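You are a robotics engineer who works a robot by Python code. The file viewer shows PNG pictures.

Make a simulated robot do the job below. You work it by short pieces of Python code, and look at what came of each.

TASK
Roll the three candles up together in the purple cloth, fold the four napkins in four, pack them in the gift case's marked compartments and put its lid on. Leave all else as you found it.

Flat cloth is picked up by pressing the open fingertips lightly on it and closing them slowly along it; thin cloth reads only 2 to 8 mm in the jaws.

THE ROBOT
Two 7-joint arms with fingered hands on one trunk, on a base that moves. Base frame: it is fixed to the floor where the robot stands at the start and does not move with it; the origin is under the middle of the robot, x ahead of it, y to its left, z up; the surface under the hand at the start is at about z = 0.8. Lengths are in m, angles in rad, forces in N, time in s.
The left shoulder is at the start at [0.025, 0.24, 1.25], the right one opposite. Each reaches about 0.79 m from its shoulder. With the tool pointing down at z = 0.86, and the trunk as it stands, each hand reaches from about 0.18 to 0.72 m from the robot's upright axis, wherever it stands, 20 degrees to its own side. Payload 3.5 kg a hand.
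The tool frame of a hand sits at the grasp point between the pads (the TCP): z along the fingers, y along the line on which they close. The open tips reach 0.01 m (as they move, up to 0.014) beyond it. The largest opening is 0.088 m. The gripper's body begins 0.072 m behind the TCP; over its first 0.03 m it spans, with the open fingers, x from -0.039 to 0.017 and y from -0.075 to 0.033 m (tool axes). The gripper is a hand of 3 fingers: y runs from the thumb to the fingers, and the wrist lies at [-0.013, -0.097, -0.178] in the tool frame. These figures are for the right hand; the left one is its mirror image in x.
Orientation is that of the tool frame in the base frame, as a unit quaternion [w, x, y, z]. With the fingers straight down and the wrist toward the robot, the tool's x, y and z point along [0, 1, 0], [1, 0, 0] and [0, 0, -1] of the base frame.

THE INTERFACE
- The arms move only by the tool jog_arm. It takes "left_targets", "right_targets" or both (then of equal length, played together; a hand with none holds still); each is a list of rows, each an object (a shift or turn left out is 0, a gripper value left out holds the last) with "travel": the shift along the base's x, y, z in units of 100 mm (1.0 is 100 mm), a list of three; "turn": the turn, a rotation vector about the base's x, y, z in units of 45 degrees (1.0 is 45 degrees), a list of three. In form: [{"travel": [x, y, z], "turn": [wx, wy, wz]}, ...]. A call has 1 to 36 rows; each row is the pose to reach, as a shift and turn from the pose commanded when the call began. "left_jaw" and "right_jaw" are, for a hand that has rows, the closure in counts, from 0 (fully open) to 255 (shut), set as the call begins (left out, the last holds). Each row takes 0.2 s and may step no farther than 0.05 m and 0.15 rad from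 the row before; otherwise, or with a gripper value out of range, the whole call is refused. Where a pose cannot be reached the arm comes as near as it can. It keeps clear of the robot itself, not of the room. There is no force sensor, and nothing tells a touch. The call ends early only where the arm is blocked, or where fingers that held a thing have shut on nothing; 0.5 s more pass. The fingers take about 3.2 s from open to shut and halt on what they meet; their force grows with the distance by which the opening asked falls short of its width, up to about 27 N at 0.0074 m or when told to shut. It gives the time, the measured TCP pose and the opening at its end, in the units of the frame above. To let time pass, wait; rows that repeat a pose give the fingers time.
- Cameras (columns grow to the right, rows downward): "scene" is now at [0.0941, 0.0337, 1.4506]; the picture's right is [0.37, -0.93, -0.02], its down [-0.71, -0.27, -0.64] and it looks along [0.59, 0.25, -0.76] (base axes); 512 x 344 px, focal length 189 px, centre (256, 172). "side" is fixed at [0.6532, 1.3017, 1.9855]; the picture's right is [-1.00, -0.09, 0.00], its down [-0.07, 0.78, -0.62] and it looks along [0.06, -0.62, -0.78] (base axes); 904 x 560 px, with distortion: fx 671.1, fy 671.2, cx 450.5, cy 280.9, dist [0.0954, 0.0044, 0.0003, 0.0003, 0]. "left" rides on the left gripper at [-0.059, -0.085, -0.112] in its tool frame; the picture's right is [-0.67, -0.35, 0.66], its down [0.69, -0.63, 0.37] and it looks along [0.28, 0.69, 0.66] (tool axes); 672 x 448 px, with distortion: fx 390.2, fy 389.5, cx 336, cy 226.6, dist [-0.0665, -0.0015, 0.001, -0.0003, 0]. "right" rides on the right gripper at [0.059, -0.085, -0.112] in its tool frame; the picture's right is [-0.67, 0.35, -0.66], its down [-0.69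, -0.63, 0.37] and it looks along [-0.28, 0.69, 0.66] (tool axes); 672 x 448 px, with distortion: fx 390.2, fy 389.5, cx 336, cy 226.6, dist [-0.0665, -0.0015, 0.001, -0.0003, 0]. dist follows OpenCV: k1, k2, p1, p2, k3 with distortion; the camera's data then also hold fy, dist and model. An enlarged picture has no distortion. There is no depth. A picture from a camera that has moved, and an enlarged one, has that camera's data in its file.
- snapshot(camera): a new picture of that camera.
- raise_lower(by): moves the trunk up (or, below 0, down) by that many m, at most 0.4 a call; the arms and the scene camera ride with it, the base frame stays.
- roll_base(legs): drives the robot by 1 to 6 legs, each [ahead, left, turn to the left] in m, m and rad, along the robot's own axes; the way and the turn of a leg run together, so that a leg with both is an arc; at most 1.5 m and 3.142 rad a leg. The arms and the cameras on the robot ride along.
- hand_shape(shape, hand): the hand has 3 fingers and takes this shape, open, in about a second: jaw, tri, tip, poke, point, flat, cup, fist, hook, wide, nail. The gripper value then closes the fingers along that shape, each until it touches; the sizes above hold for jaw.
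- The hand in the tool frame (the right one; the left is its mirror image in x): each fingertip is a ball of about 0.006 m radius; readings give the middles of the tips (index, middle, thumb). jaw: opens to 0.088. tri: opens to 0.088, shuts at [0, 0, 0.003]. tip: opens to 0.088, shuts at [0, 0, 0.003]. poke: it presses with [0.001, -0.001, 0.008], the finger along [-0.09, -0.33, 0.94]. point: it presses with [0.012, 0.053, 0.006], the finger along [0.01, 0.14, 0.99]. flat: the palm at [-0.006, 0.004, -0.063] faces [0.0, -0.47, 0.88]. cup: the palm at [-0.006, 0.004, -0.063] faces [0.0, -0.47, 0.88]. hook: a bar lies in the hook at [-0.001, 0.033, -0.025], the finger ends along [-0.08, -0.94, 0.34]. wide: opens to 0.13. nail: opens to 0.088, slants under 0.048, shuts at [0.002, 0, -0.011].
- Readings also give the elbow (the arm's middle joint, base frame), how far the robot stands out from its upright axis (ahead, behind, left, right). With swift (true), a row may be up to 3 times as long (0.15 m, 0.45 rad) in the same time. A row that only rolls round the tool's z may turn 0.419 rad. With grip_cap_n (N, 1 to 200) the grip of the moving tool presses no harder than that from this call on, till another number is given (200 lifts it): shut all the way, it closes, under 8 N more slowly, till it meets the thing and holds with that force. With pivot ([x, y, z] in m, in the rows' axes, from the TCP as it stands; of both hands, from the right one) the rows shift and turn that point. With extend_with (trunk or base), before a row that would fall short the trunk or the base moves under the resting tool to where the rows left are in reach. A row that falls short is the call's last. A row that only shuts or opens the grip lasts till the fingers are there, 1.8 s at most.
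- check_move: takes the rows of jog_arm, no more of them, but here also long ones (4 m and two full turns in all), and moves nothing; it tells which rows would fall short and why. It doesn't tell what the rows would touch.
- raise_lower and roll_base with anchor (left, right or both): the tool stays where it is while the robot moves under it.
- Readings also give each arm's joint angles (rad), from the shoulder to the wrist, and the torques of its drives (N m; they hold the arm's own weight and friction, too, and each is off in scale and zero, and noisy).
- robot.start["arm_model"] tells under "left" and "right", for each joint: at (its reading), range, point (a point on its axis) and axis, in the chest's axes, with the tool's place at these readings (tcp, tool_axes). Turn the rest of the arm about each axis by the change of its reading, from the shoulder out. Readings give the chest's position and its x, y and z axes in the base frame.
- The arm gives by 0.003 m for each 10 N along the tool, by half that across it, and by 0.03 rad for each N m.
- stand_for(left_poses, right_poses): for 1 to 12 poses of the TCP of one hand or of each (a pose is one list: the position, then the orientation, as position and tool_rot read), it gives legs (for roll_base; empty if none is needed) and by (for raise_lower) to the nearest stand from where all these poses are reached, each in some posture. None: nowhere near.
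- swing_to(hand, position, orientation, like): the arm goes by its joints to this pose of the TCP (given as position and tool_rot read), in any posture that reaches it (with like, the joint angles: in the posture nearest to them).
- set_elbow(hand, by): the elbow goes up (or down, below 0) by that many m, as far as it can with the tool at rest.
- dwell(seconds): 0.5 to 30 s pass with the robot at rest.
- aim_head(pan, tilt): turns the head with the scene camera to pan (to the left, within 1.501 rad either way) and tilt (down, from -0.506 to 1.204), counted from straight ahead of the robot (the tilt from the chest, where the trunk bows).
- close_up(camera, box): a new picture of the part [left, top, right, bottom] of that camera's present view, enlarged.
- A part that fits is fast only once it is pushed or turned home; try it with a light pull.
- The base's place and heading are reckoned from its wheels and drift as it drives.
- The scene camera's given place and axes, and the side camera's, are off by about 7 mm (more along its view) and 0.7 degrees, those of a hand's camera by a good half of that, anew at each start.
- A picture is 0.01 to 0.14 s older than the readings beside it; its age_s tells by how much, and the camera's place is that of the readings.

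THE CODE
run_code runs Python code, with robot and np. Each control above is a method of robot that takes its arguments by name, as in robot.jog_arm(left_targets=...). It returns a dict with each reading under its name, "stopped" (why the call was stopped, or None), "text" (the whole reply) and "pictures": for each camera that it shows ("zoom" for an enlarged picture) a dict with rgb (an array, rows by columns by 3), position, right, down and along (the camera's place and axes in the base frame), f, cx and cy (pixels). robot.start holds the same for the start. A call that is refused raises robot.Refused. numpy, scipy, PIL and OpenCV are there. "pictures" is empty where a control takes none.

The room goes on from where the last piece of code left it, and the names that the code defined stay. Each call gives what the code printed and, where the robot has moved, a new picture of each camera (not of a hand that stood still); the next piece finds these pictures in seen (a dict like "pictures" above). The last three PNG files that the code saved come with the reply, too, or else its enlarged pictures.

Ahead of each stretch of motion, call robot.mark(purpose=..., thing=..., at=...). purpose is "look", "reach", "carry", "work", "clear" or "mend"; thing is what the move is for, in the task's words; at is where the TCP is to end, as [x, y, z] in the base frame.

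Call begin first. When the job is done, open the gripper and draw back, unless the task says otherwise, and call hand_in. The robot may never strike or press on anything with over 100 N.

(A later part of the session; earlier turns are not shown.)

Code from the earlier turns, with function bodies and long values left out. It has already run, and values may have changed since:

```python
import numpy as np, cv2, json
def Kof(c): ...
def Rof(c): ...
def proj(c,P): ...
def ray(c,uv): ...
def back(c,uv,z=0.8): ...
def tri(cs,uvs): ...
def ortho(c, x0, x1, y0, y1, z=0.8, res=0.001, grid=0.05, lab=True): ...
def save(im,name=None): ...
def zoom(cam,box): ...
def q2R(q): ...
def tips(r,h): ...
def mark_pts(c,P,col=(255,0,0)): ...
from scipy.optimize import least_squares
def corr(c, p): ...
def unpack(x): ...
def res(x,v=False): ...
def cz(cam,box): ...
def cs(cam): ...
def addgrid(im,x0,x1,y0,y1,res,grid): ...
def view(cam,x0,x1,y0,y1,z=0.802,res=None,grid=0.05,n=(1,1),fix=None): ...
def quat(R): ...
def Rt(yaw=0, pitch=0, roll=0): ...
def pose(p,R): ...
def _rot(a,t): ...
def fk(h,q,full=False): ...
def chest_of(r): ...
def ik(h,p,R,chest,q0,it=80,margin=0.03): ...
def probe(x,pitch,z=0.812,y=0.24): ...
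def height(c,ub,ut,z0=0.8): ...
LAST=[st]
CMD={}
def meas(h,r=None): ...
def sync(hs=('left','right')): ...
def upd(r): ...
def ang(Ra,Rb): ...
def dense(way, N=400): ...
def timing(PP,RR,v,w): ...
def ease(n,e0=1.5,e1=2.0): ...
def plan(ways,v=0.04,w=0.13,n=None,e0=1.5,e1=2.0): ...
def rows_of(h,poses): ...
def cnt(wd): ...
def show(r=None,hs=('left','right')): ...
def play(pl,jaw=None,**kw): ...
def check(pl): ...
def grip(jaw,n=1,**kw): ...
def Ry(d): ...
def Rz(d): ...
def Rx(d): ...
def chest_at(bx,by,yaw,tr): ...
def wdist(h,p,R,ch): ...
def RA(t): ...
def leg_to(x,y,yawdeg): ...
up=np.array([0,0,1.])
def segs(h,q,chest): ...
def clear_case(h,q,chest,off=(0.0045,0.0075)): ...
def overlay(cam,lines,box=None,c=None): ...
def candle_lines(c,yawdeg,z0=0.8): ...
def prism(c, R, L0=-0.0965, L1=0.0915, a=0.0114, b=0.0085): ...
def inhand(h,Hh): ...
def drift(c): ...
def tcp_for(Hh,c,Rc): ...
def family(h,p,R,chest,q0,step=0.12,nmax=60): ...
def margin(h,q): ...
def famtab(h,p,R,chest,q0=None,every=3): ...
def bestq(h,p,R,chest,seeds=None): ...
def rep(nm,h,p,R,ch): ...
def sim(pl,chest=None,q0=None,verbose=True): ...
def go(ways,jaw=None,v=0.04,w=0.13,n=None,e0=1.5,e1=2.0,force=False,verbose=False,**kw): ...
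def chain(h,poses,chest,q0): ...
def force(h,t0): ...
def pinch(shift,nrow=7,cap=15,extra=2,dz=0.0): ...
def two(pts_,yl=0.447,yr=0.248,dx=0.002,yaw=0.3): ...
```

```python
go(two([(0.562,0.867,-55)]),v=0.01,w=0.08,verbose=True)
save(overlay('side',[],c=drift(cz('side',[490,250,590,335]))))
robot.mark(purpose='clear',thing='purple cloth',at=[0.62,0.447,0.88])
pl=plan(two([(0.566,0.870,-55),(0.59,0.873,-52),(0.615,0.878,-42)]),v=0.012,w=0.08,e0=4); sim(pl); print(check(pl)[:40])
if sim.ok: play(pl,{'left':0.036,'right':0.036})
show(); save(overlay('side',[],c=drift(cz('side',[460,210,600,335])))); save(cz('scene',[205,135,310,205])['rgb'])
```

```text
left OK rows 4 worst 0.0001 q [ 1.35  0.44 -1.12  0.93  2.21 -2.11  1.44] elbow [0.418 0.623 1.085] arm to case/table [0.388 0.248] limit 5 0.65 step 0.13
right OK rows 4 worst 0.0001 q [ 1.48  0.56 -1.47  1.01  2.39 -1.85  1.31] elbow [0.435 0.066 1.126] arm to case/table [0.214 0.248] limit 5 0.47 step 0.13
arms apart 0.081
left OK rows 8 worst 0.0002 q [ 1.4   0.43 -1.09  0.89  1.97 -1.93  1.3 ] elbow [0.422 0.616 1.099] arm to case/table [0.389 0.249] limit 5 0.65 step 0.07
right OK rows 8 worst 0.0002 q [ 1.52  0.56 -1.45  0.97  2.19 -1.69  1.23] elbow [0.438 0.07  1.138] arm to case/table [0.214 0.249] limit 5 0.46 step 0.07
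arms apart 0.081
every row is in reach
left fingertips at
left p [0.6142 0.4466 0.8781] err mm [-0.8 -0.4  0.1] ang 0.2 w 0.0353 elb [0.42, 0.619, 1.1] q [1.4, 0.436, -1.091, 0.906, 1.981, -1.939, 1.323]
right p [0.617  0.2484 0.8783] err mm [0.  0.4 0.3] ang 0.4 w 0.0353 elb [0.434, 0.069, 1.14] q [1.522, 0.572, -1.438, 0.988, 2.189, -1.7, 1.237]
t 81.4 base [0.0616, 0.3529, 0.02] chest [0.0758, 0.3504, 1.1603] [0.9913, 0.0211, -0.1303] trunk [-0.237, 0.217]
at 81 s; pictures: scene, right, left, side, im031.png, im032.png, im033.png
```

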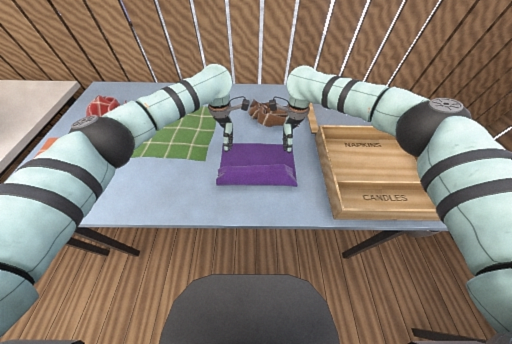

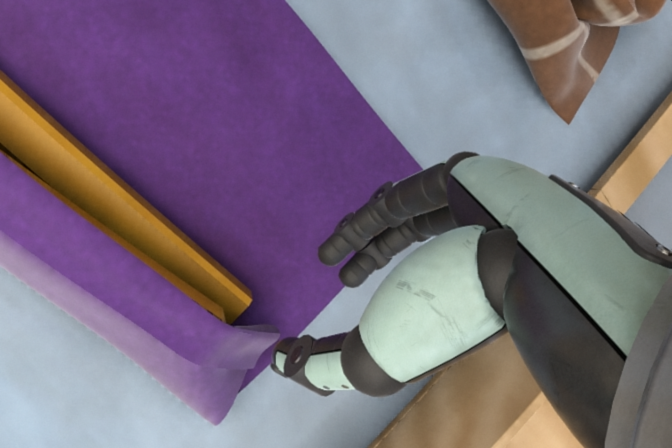

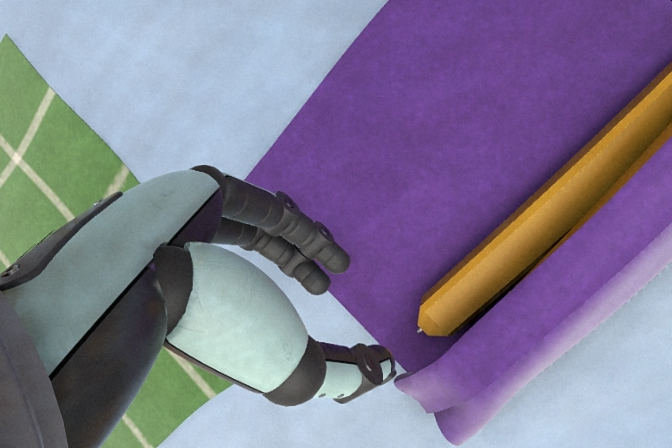

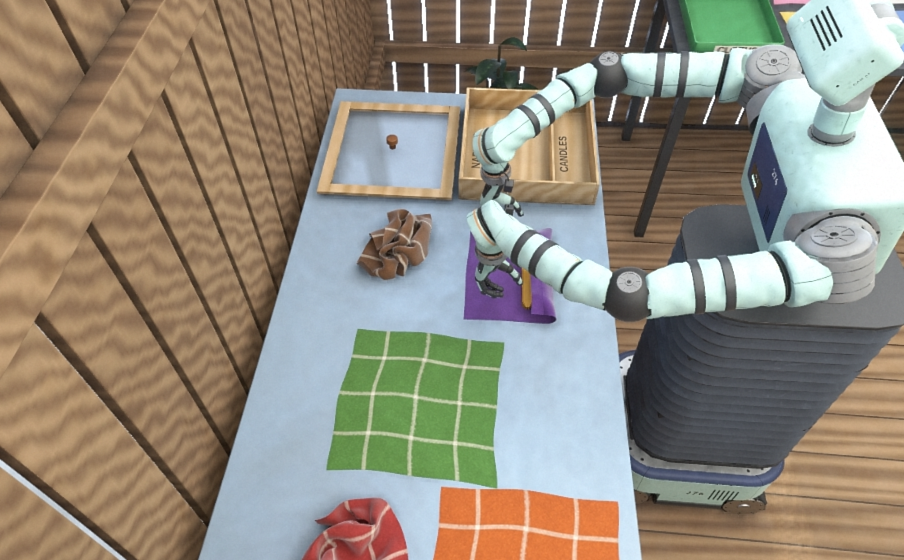

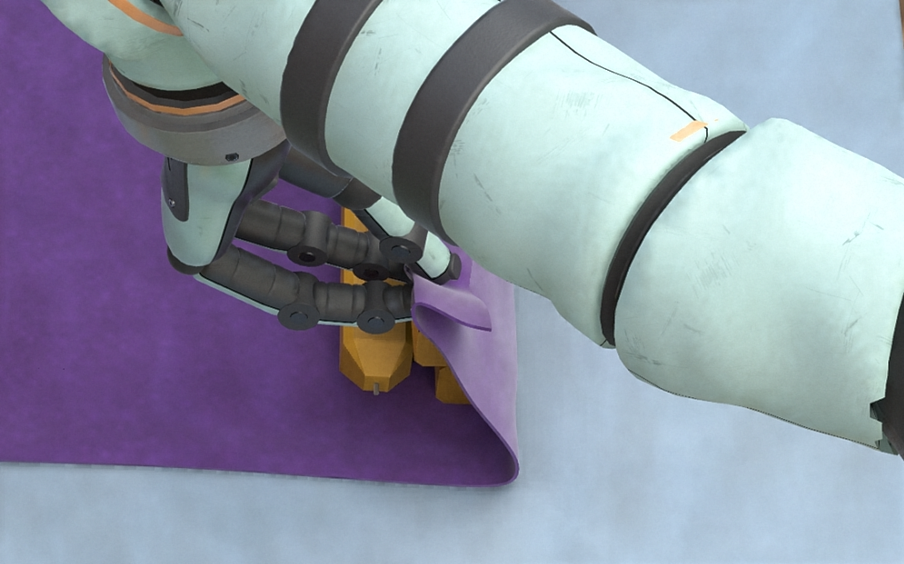

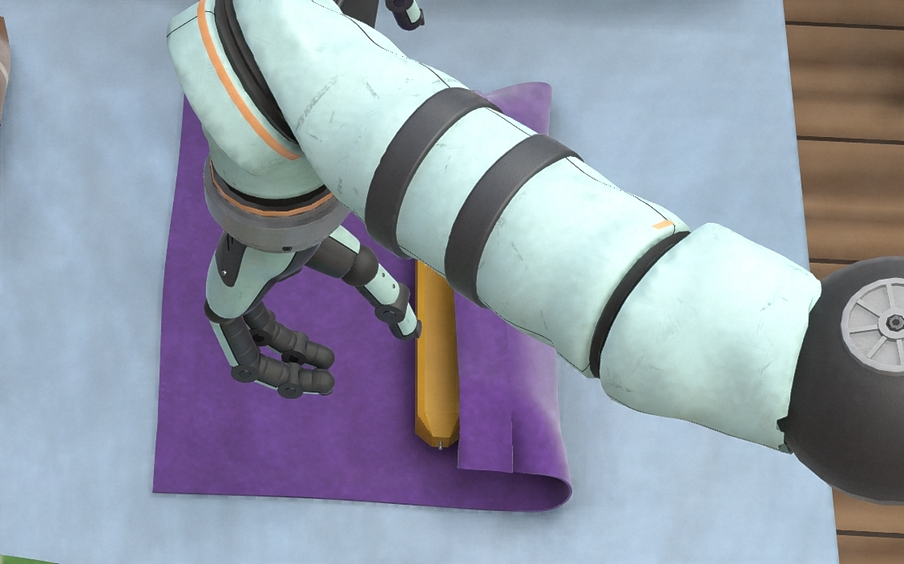

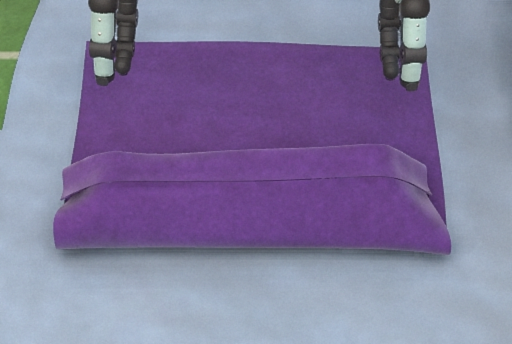

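```python
save(cz('side',[505,290,570,330])['rgb']); save(cz('left',[380,280,632,448])['rgb']); save(cz('right',[100,270,352,438])['rgb'])
```

```text
at 81 s; pictures: im034.png, im035.png, im036.png
```

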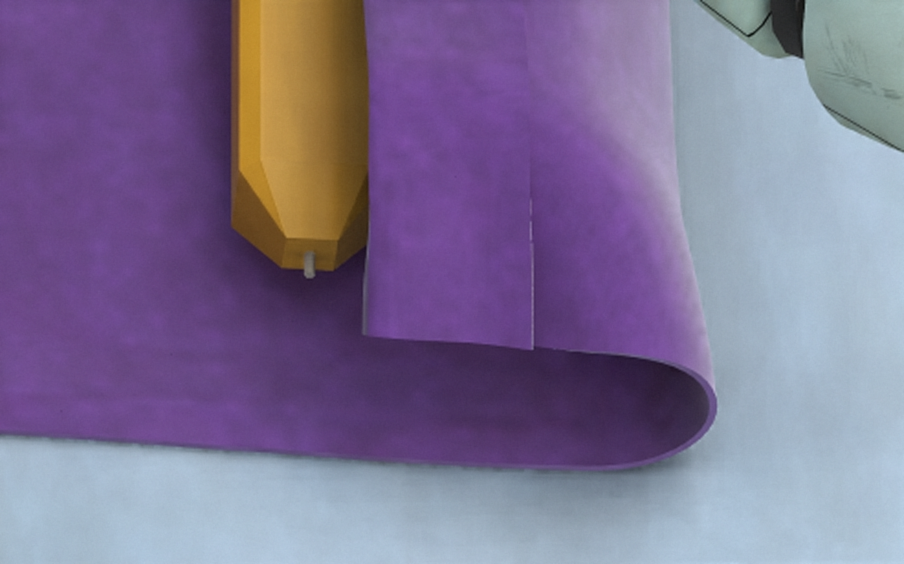

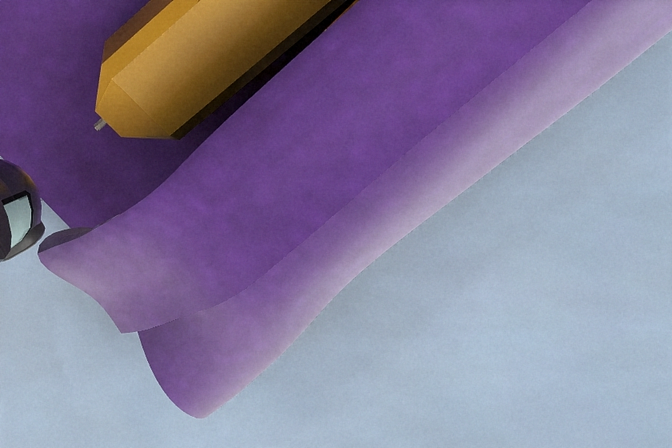

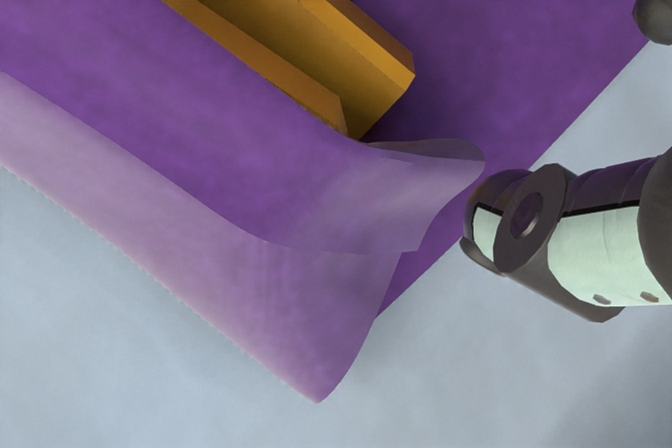

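```python
a=view('scene',0.48,0.62,0.19,0.51,z=0.853,res=0.0004,grid=0.02)
b=view('left',0.48,0.62,0.19,0.51,z=0.853,res=0.0004,grid=0.02)
c=view('right',0.48,0.62,0.19,0.51,z=0.853,res=0.0004,grid=0.02)
d=view('side',0.48,0.62,0.19,0.51,z=0.853,res=0.0004,grid=0.02,fix=drift)
save(np.concatenate([np.concatenate([a,d],1),np.concatenate([b,c],1)],0))
```

```text
at 81 s; pictures: im037.png
```

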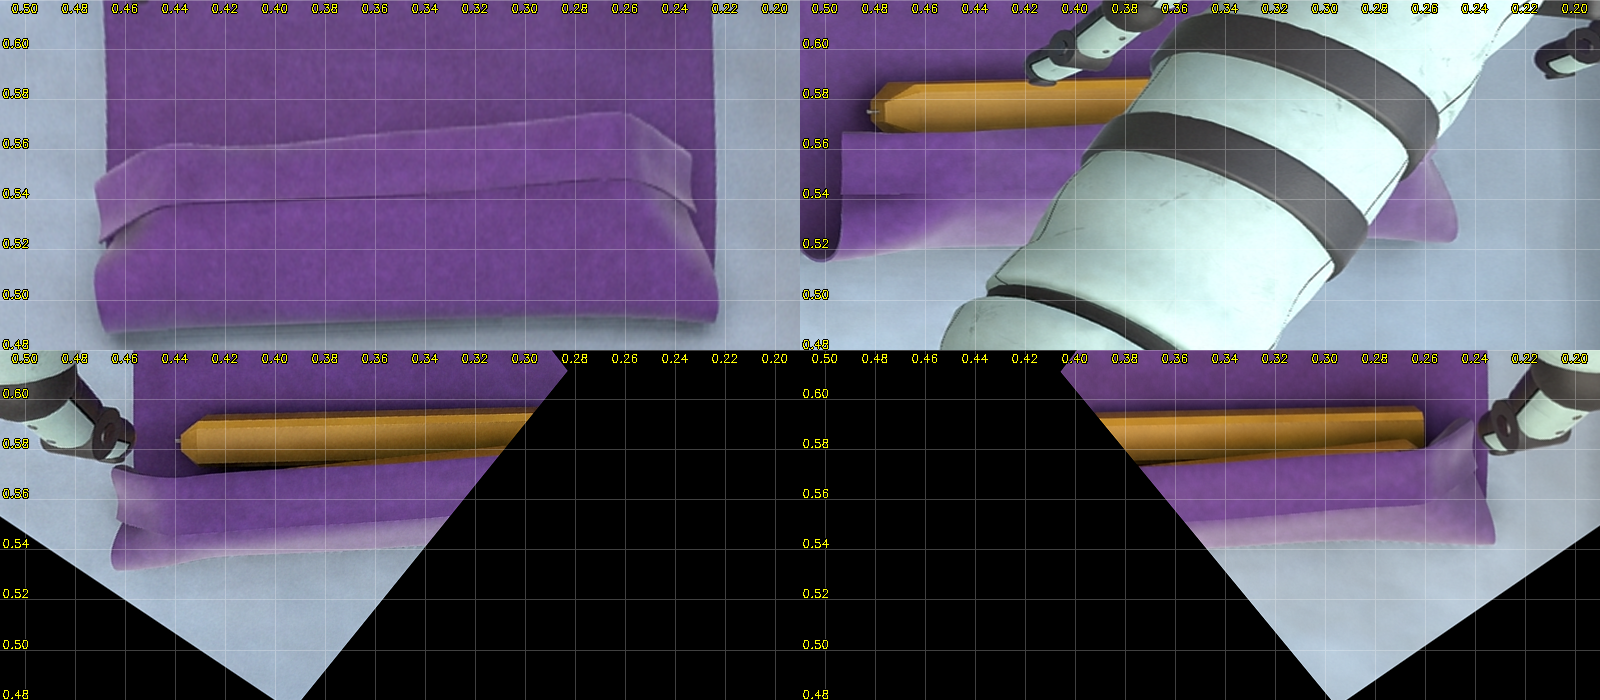

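```python
robot.mark(purpose='mend',thing='candles in the purple cloth',at=[0.551,0.435,0.816])
ways=two([(0.585,0.893,-20),(0.553,0.875,0),(0.551,0.85,0)],yl=0.434,yr=0.268,dx=0.002,yaw=0.5)
pl=plan(ways,v=0.02,w=0.1,n=10); sim(pl); print(check(pl)[:30])
play(pl,{'left':0.082,'right':0.082}); show()
save(overlay('side',[],c=drift(cz('side',[480,200,620,335]))))
```

```text
left OK rows 11 worst 0.0001 q [ 1.15  0.73 -1.25  1.93  1.05 -1.7   1.99] elbow [0.377 0.721 1.059] arm to case/table [0.366 0.228] limit 4 0.55 step 0.2
right OK rows 11 worst 0.0001 q [ 1.46  0.82 -1.64  1.97  1.07 -1.47  2.19] elbow [ 0.416 -0.007  1.14 ] arm to case/table [0.202 0.228] limit 4 0.52 step 0.18
arms apart 0.048
every row is in reach
left fin
left p [0.5511 0.4343 0.8501] err mm [0.1 0.3 0.1] ang 0.2 w 0.0799 elb [0.374, 0.722, 1.057] q [1.141, 0.728, -1.243, 1.937, 1.044, -1.707, 1.99]
right p [0.5537 0.2681 0.8508] err mm [0.7 0.1 0.8] ang 0.5 w 0.0796 elb [0.412, -0.006, 1.143] q [1.461, 0.82, -1.628, 1.967, 1.08, -1.47, 2.18]
t 84.7 base [0.0616, 0.3529, 0.02] chest [0.0746, 0.3505, 1.1607] [0.9914, 0.0211, -0.1289] trunk [-0.237, 0.217]
at 85 s; pictures: scene, right, left, side, im038.png
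```

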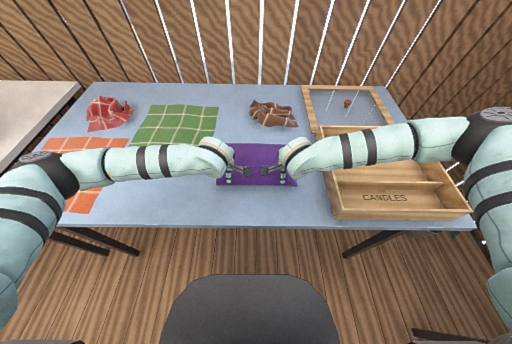

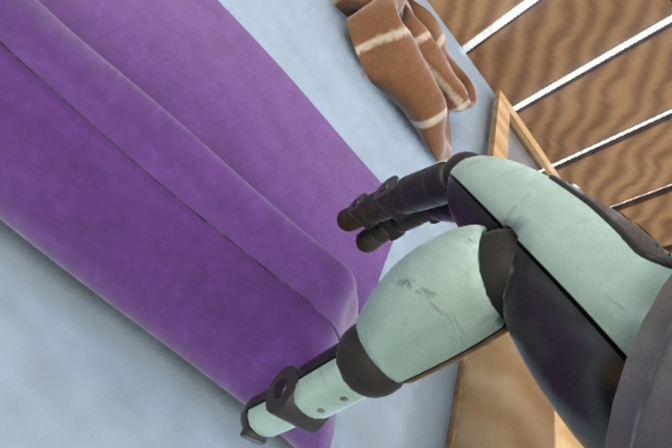

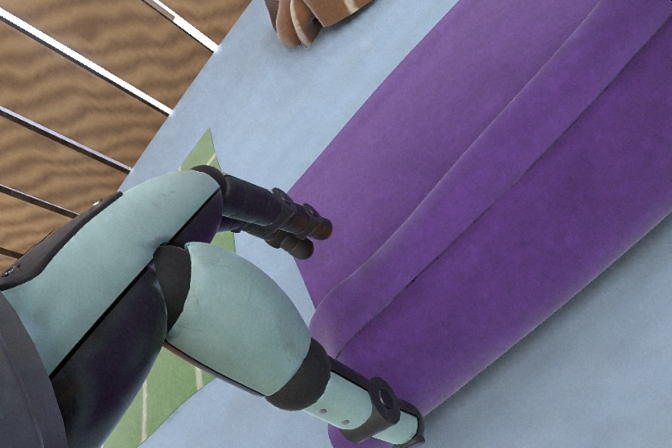

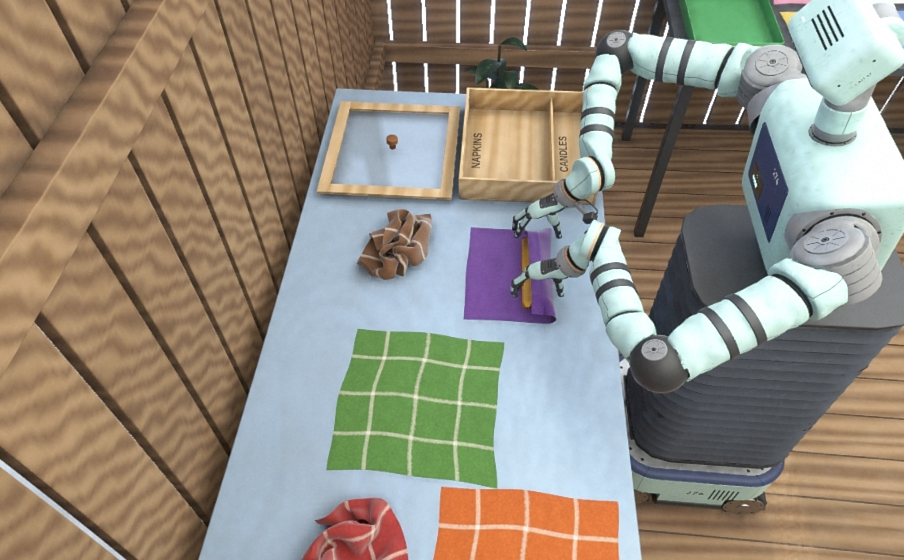

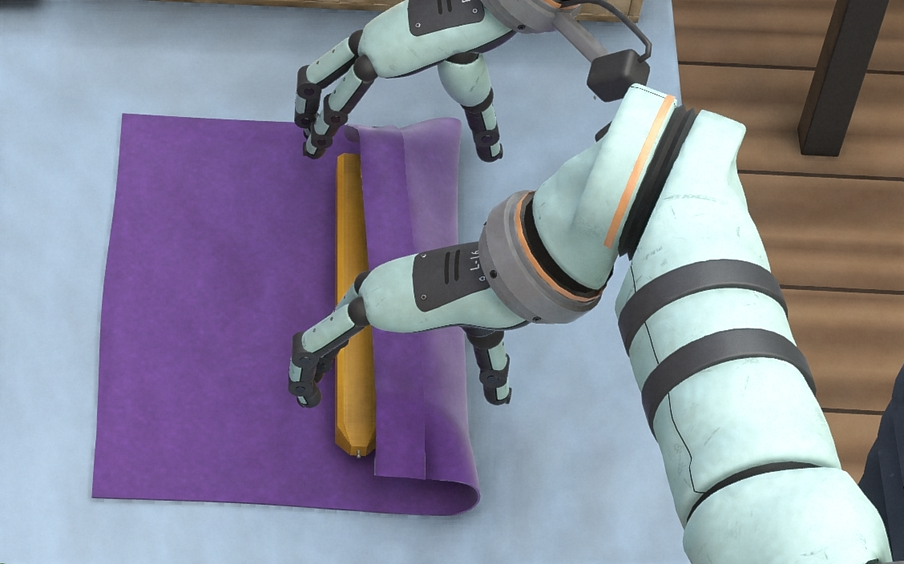

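```python
c=drift(cz('side',[480,200,620,335])); print(back(c,[(337,157),(335,432)],0.82),back(c,[(459,150),(470,430)],0.812))
go({'left':[([0.555,0.434,0.816],Rt(0.5))],'right':[([0.559,0.268,0.816],Rt(0.5))]},v=0.02)
pl={h:[(CMD[h][0]+np.array([-0.003,0,0])*min(1,(i+1)/5),CMD[h][1]) for i in range(8)] for h in CMD}
play(pl,{'left':0.040,'right':0.040},grip_cap_n=8); show()
save(overlay('side',[],c=drift(cz('side',[480,200,620,335])))); save(cz('scene',[205,135,310,205])['rgb'])
```

```text
[[0.5882 0.2513 0.82  ]
 [0.585  0.4433 0.82  ]] [[0.5193 0.2328 0.812 ]
 [0.5146 0.4299 0.812 ]]
left p [0.5516 0.4338 0.8159] err mm [-0.4 -0.2 -0.1] ang 0.2 w 0.0421 elb [0.3669, 0.717, 1.039] q [1.087, 0.693, -1.274, 1.869, 0.941, -1.63, 1.96]
right p [0.5564 0.2679 0.8165] err mm [ 0.4 -0.1  0.5] ang 0.2 w 0.0428 elb [0.412, 0.0, 1.121] q [1.401, 0.775, -1.662, 1.895, 0.981, -1.417, 2.183]
t 88.9 base [0.0616, 0.3529, 0.02] chest [0.0741, 0.3505, 1.1609] [0.9915, 0.0211, -0.1283] trunk [-0.237, 0.217]
at 89 s; pictures: scene, right, left, side, im039.png, im040.png
```

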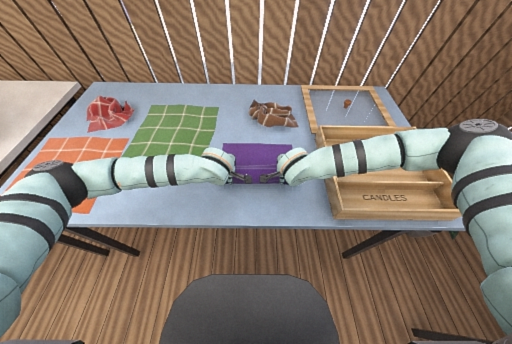

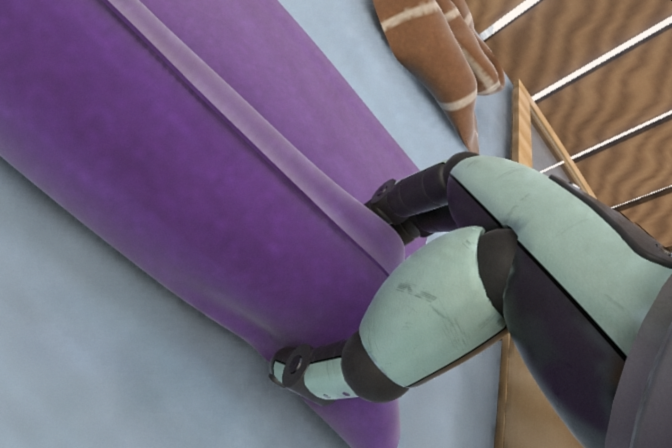

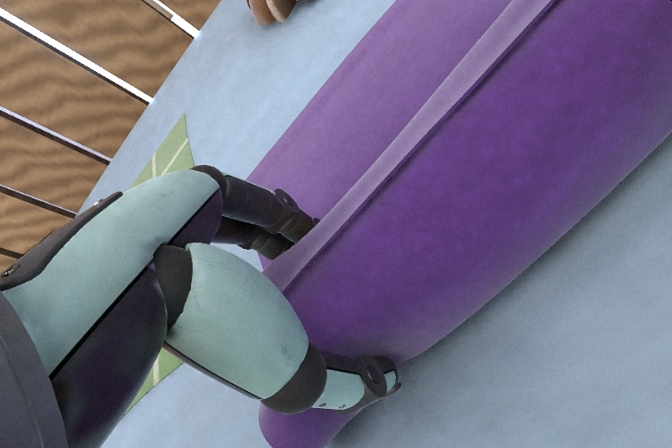

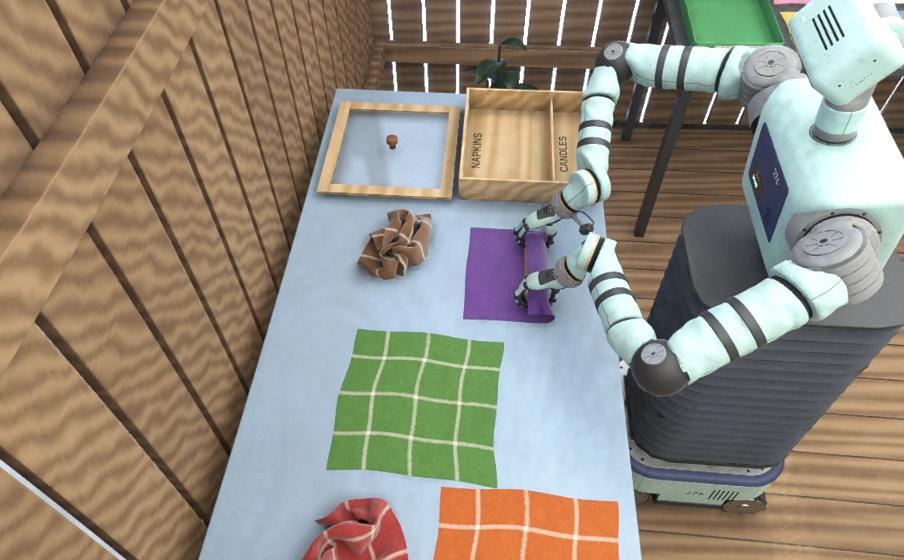

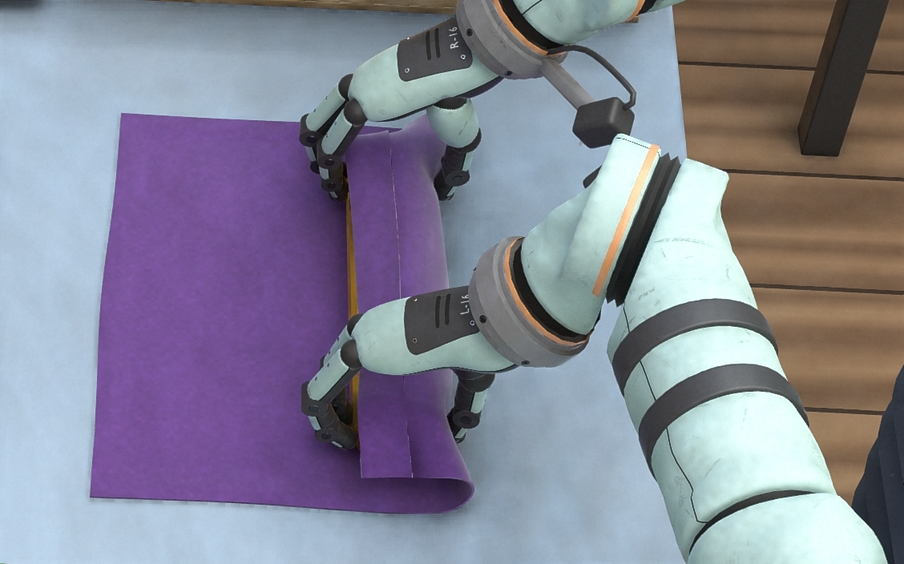

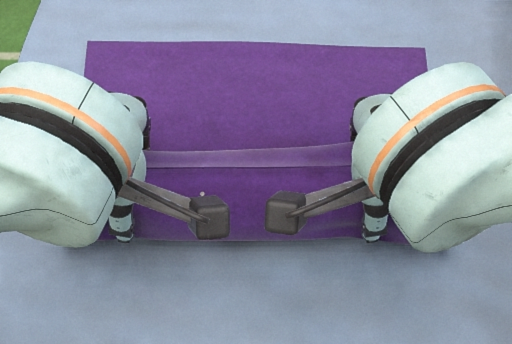

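```python
c=drift(cz('side',[480,200,620,335])); s=cz('scene',[205,135,310,205]); Lc=cs('left'); Rc=cs('right')
def line_y(obs):
    # edge roughly along y: x=x0+k*(y-0.35), z=const
    def f(p):
        r=[]
        for cam,uv in obs:
            d=ray(cam,uv)[0]; o=np.array(cam['position']); a=np.array([p[0],0.35,p[2]]); e=np.array([p[1],1,0]); n=np.cross(d,e); r.append((a-o)@n/np.linalg.norm(n))
        return np.array(r)*1000
    s_=least_squares(f,[0.55,0,0.85]); return s_.x,s_.fun.round(1)
print('free edge',line_y([(c,(393,170)),(c,(398,260)),(c,(404,380)),(c,(410,440)),(s,(160,167)),(s,(350,167)),(Lc,(289,289)),(Lc,(420,139)),(Lc,(555,3)),(Rc,(108,2)),(Rc,(250,140)),(Rc,(380,266))]))
print('crease',line_y([(c,(350,180)),(c,(356,270)),(c,(360,380)),(c,(360,440)),(s,(160,151)),(s,(350,143))]))
save(overlay('left',prism(np.array([0.553,0.352,0.837]),Rz(-89)),c=Lc))
```

```text
free edge (array([ 0.5559, -0.0518,  0.8484]), array([-0.1, -0.1, -0.6,  0.7, -0.8,  0.9,  1.1, -0.6,  1.3, -0.9, -0.6, -0.3]))
crease (array([ 0.5786, -0.0577,  0.84  ]), array([ 0.3,  1. ,  0.1, -1.4,  1.6, -1.6]))
at 89 s; pictures: im041.png
```

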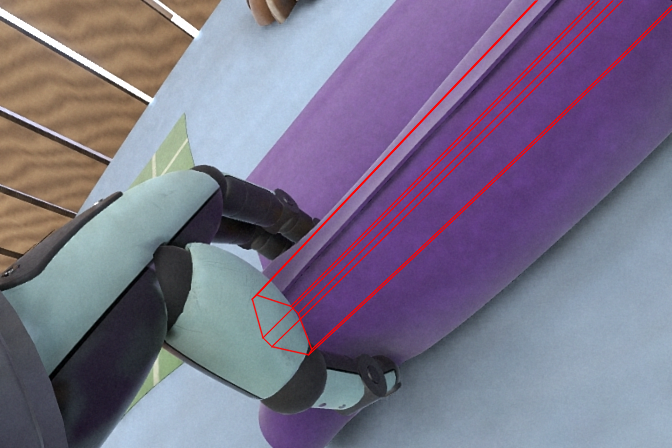

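```python
def byF(F,R,w,which='f'):
    o=np.array([0,(w/2+0.006)*(1 if which=='f' else -1),0.003]); return (np.array(F)-R@o,R)
robot.mark(purpose='work',thing='purple cloth',at=[0.54,0.434,0.85])
grip({'left':0.064,'right':0.064},grip_cap_n=15)
w=0.062
def twoF(lst,dx=0.009): return {'left':[byF([x,0.434,z],Rt(0.5,p),w) for x,z,p in lst],'right':[byF([x+dx*min(1,0.5+0.25*i),0.268,z],Rt(0.5,p),w) for i,(x,z,p) in enumerate(lst)]}
go(twoF([(0.591,0.84,-6),(0.585,0.862,-16),(0.573,0.858,-20),(0.572,0.837,-20)]),v=0.012,w=0.08,verbose=True); show()
save(overlay('side',[],c=drift(cz('side',[480,200,620,335])))); save(cz('scene',[205,135,310,205])['rgb'])
```

```text
left OK rows 10 worst 0.0002 q [ 1.22  0.7  -1.2   1.75  1.5  -1.72  1.8 ] elbow [0.389 0.707 1.076] arm to case/table [0.354 0.199] limit 4 0.65 step 0.12
right OK rows 10 worst 0.0002 q [ 1.53  0.79 -1.61  1.75  1.55 -1.34  1.8 ] elbow [0.421 0.006 1.159] arm to case/table [0.178 0.199] limit 4 0.63 step 0.13
arms apart 0.048
left p [0.5383 0.4335 0.8518] err mm [ 0.  -0.2 -0.7] ang 0.1 w 0.0659 elb [0.388, 0.708, 1.076] q [1.222, 0.698, -1.194, 1.754, 1.503, -1.728, 1.81]
right p [0.5475 0.2682 0.8531] err mm [0.2 0.5 0.6] ang 0.3 w 0.0641 elb [0.418, 0.006, 1.159] q [1.524, 0.798, -1.593, 1.763, 1.557, -1.363, 1.81]
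t 92.3 base [0.0616, 0.3529, 0.02] chest [0.0748, 0.3505, 1.1609] [0.9914, 0.0211, -0.129] trunk [-0.237, 0.217]
at 92 s; pictures: scene, right, left, side, im042.png, im043.png
```

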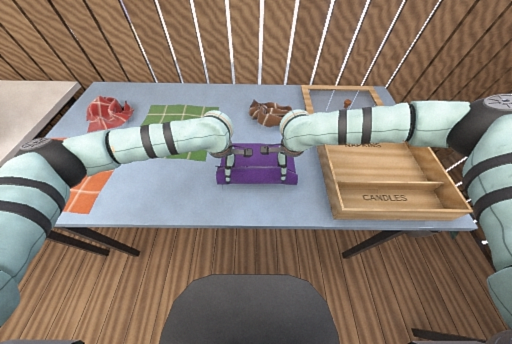

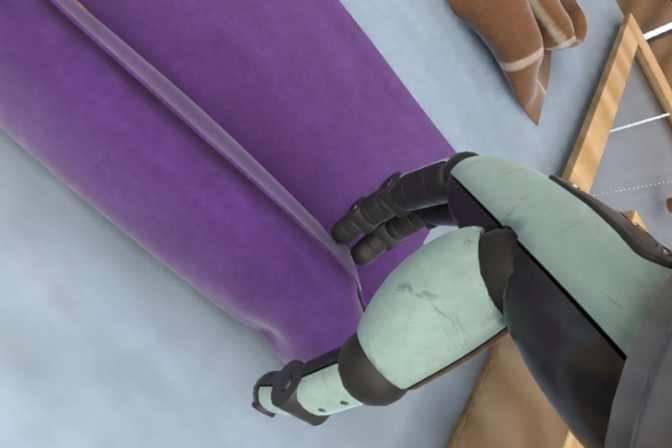

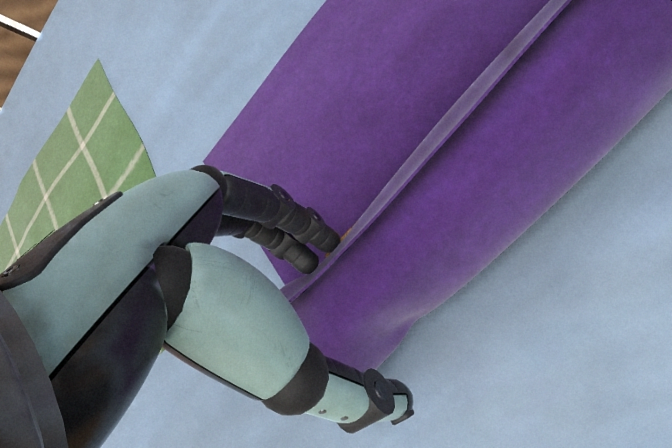

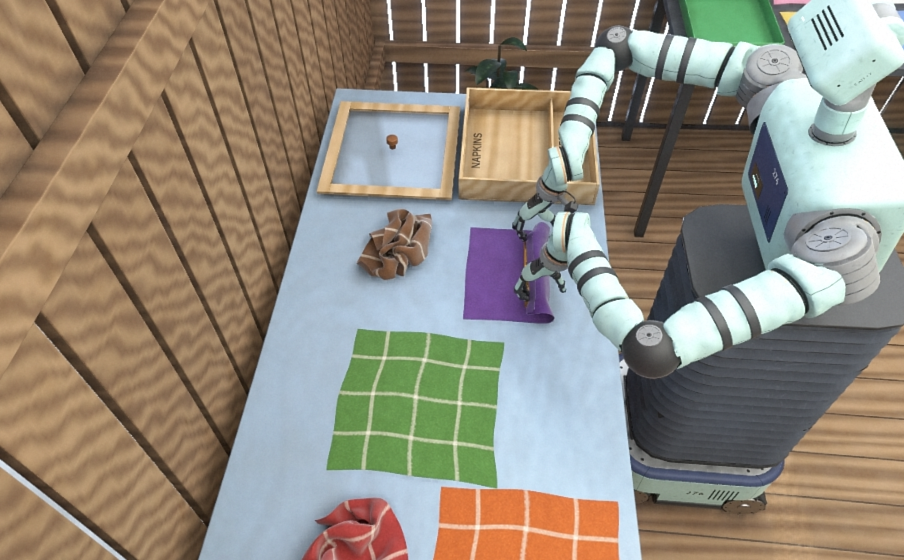

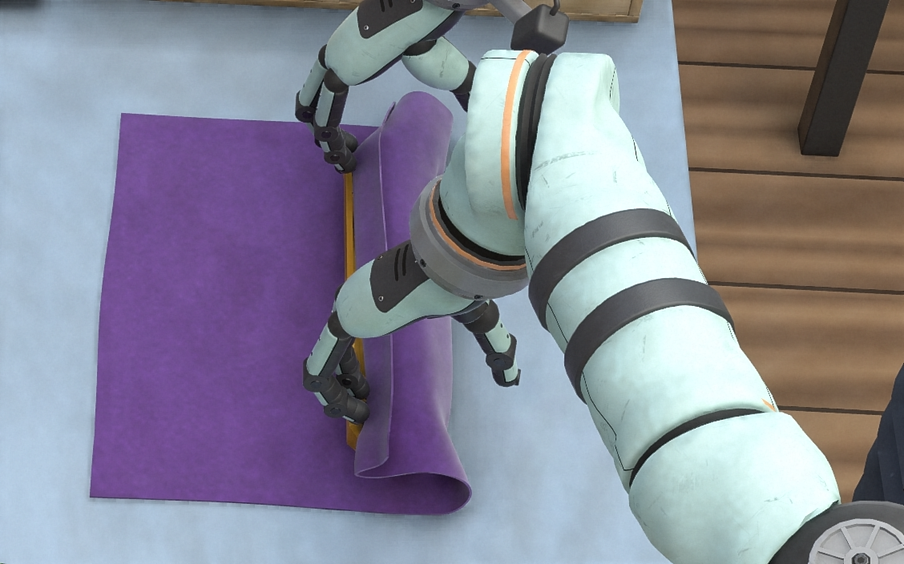

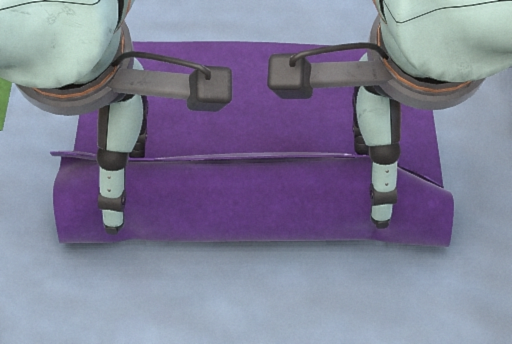

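```python
c=drift(cz('side',[480,200,620,335])); s=cz('scene',[205,135,310,205]); Lc=cs('left'); Rc=cs('right')
print('free edge',line_y([(c,(381,160)),(c,(386,245)),(c,(392,350)),(c,(390,430)),(s,(160,159)),(s,(250,156)),(s,(340,155)),(Lc,(335,256)),(Lc,(440,136)),(Lc,(570,2)),(Rc,(55,2)),(Rc,(190,118)),(Rc,(330,248))]))
print(tips(LAST[0],'left'),tips(LAST[0],'right'))
save(cz('left',[260,130,500,330])['rgb']); save(cz('side',[510,285,570,330])['rgb'])
```

```text
free edge (array([ 0.5629, -0.0487,  0.8506]), array([ 0.2,  0.6,  1. , -1.9,  0.8, -0.5, -0.6,  0.8, -0.9,  0.8,  1.1, -0.9, -0.6]))
[[0.5727 0.4286 0.8352]
 [0.573  0.4432 0.8353]
 [0.501  0.4328 0.8617]] [[0.5823 0.2736 0.8366]
 [0.5823 0.2596 0.838 ]
 [0.5101 0.2676 0.8624]]
at 92 s; pictures: im044.png, im045.png
```

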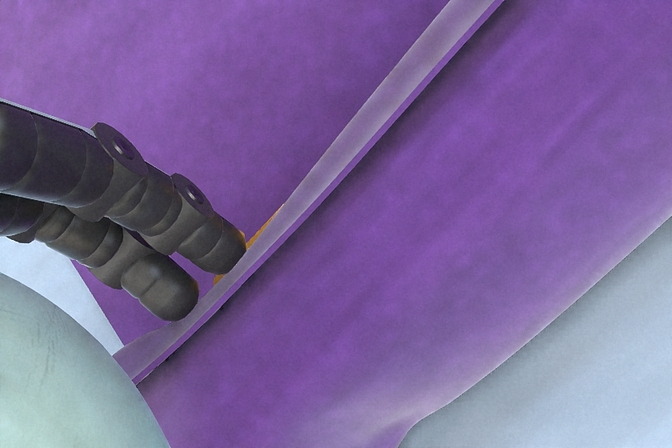

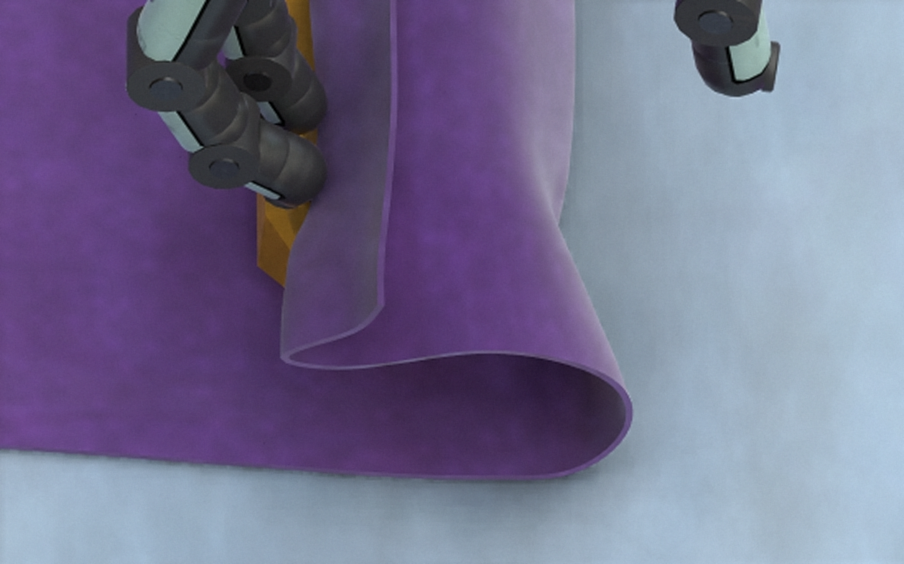

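```python
def byTF(Tp,Fp,y,yaw=0.5):
    d=np.array(Fp)-np.array(Tp); pit=np.degrees(np.arctan2(d[1],d[0])); R=Rt(yaw,pit); m=(np.array(Tp)+np.array(Fp))/2
    return np.array([m[0],y,m[1]])-R@[0,0,0.003],R
def phase(w0,w1,keys,dx,y,lead=0.35):
    # keys: opening -> (finger x,z, thumb z)
    out=[]; i=0
    while True:
        i+=1; w=max(w1,w0-0.0275*(0.2*i+lead)); ks=sorted(keys)
        fx,fz,tz=[np.interp(w,ks,[keys[k][j] for k in ks]) for j in range(3)]
        s=w+0.012; tx=fx-np.sqrt(s*s-(tz-fz)**2); out.append(byTF((tx+dx,tz),(fx+dx,fz),y))
        if w==w1: break
    return out
keys={0.065:(0.573,0.836,0.862),0.04:(0.574,0.836,0.858),0.02:(0.574,0.837,0.8548),0.009:(0.575,0.842,0.8535),0.0:(0.577,0.845,0.8515)}
pl={'left':phase(0.065,0,keys,0,0.434),'right':phase(0.065,0,keys,0.0085,0.268)}
for h in pl: pl[h]+=[pl[h][-1]]*2
sim(pl); print(check(pl)[:30])
if sim.ok: play(pl,{'left':0,'right':0},grip_cap_n=12)
show(); save(cz('side',[500,270,580,330])['rgb']); save(cz('scene',[205,135,310,205])['rgb'])
```

```text
left OK rows 13 worst 0.0001 q [ 1.29  0.58 -1.16  1.35  1.76 -1.76  1.54] elbow [0.406 0.667 1.08 ] arm to case/table [0.378 0.251] limit 4 0.84 step 0.08
right OK rows 13 worst 0.0001 q [ 1.51  0.67 -1.54  1.36  1.92 -1.43  1.45] elbow [0.431 0.039 1.143] arm to case/table [0.222 0.251] limit 4 0.83 step 0.08
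arms apart 0.049
every row is in reach
left fin
left p [0.5733 0.4339 0.8505] err mm [-0.3 -0.1 -0.3] ang 0.3 w 0.0 elb [0.404, 0.669, 1.082] q [1.29, 0.578, -1.157, 1.361, 1.772, -1.765, 1.545]
right p [0.5825 0.2687 0.8513] err mm [0.4 0.7 0.5] ang 0.3 w 0.0 elb [0.428, 0.039, 1.145] q [1.511, 0.674, -1.534, 1.368, 1.922, -1.442, 1.449]
t 95.4 base [0.0616, 0.3529, 0.02] chest [0.0753, 0.3505, 1.1609] [0.9914, 0.0211, -0.1294] trunk [-0.237, 0.217]
at 96 s; pictures: scene, right, left, side, im046.png, im047.png
```

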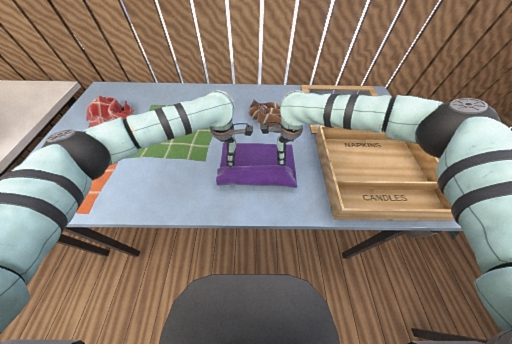

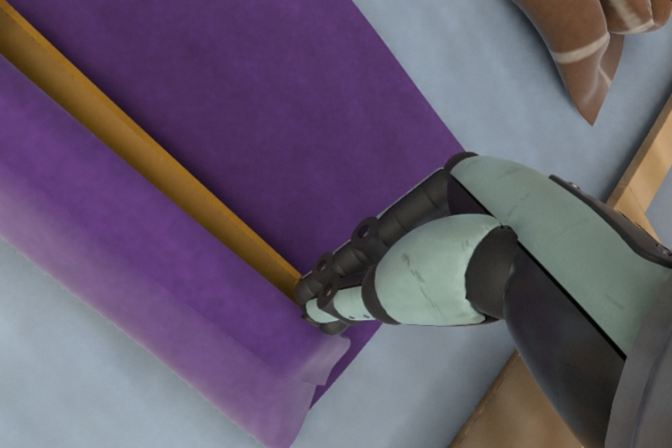

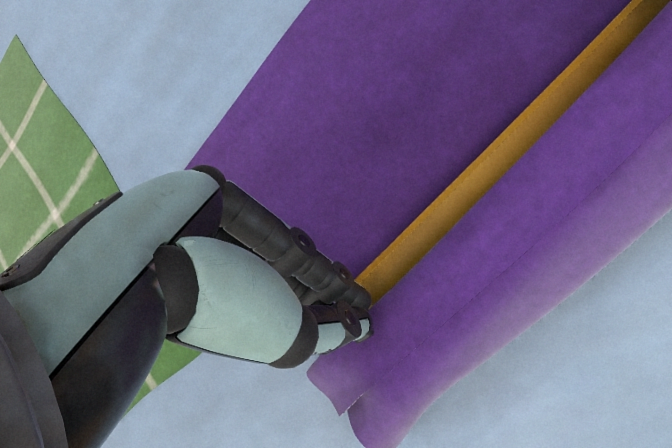

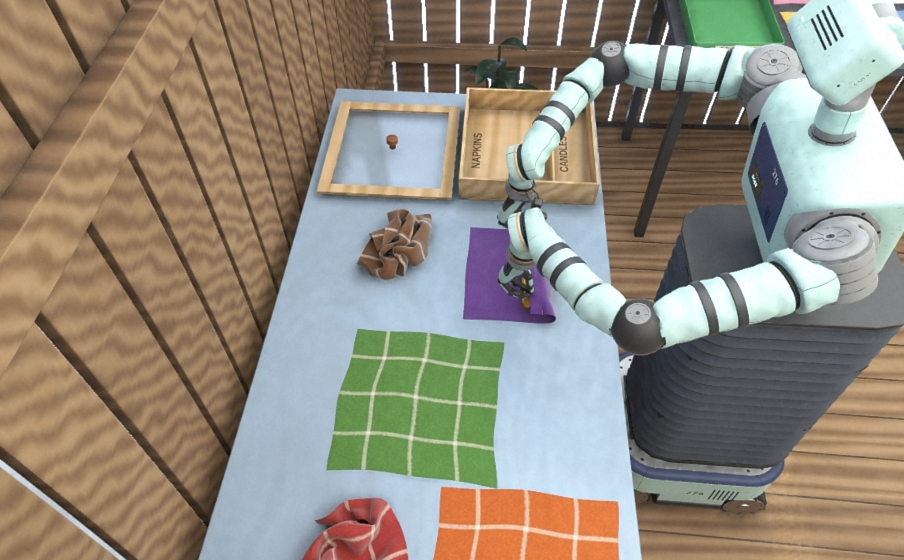

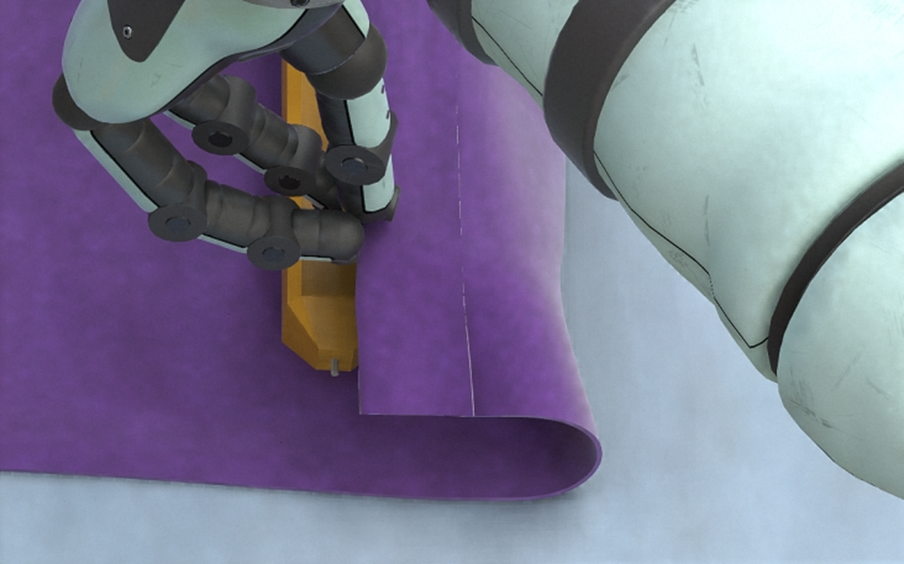

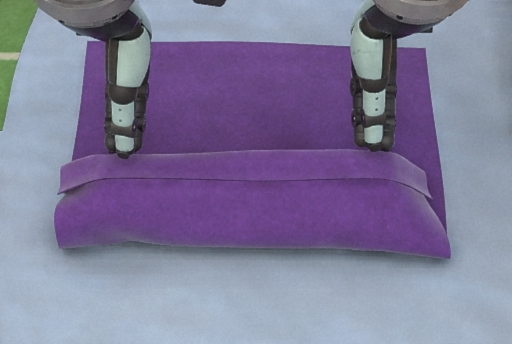

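```python
a=view('scene',0.49,0.62,0.19,0.51,z=0.845,res=0.0004,grid=0.02)
b=view('left',0.49,0.62,0.19,0.51,z=0.845,res=0.0004,grid=0.02)
c=view('right',0.49,0.62,0.19,0.51,z=0.845,res=0.0004,grid=0.02)
d=view('side',0.49,0.62,0.19,0.51,z=0.845,res=0.0004,grid=0.02,fix=drift)
save(np.concatenate([np.concatenate([a,d],1),np.concatenate([b,c],1)],0))
save(cz('left',[270,270,470,448])['rgb']); save(cz('right',[220,260,420,448])['rgb'])
```

```text
at 97 s; pictures: im048.png, im049.png, im050.png
```

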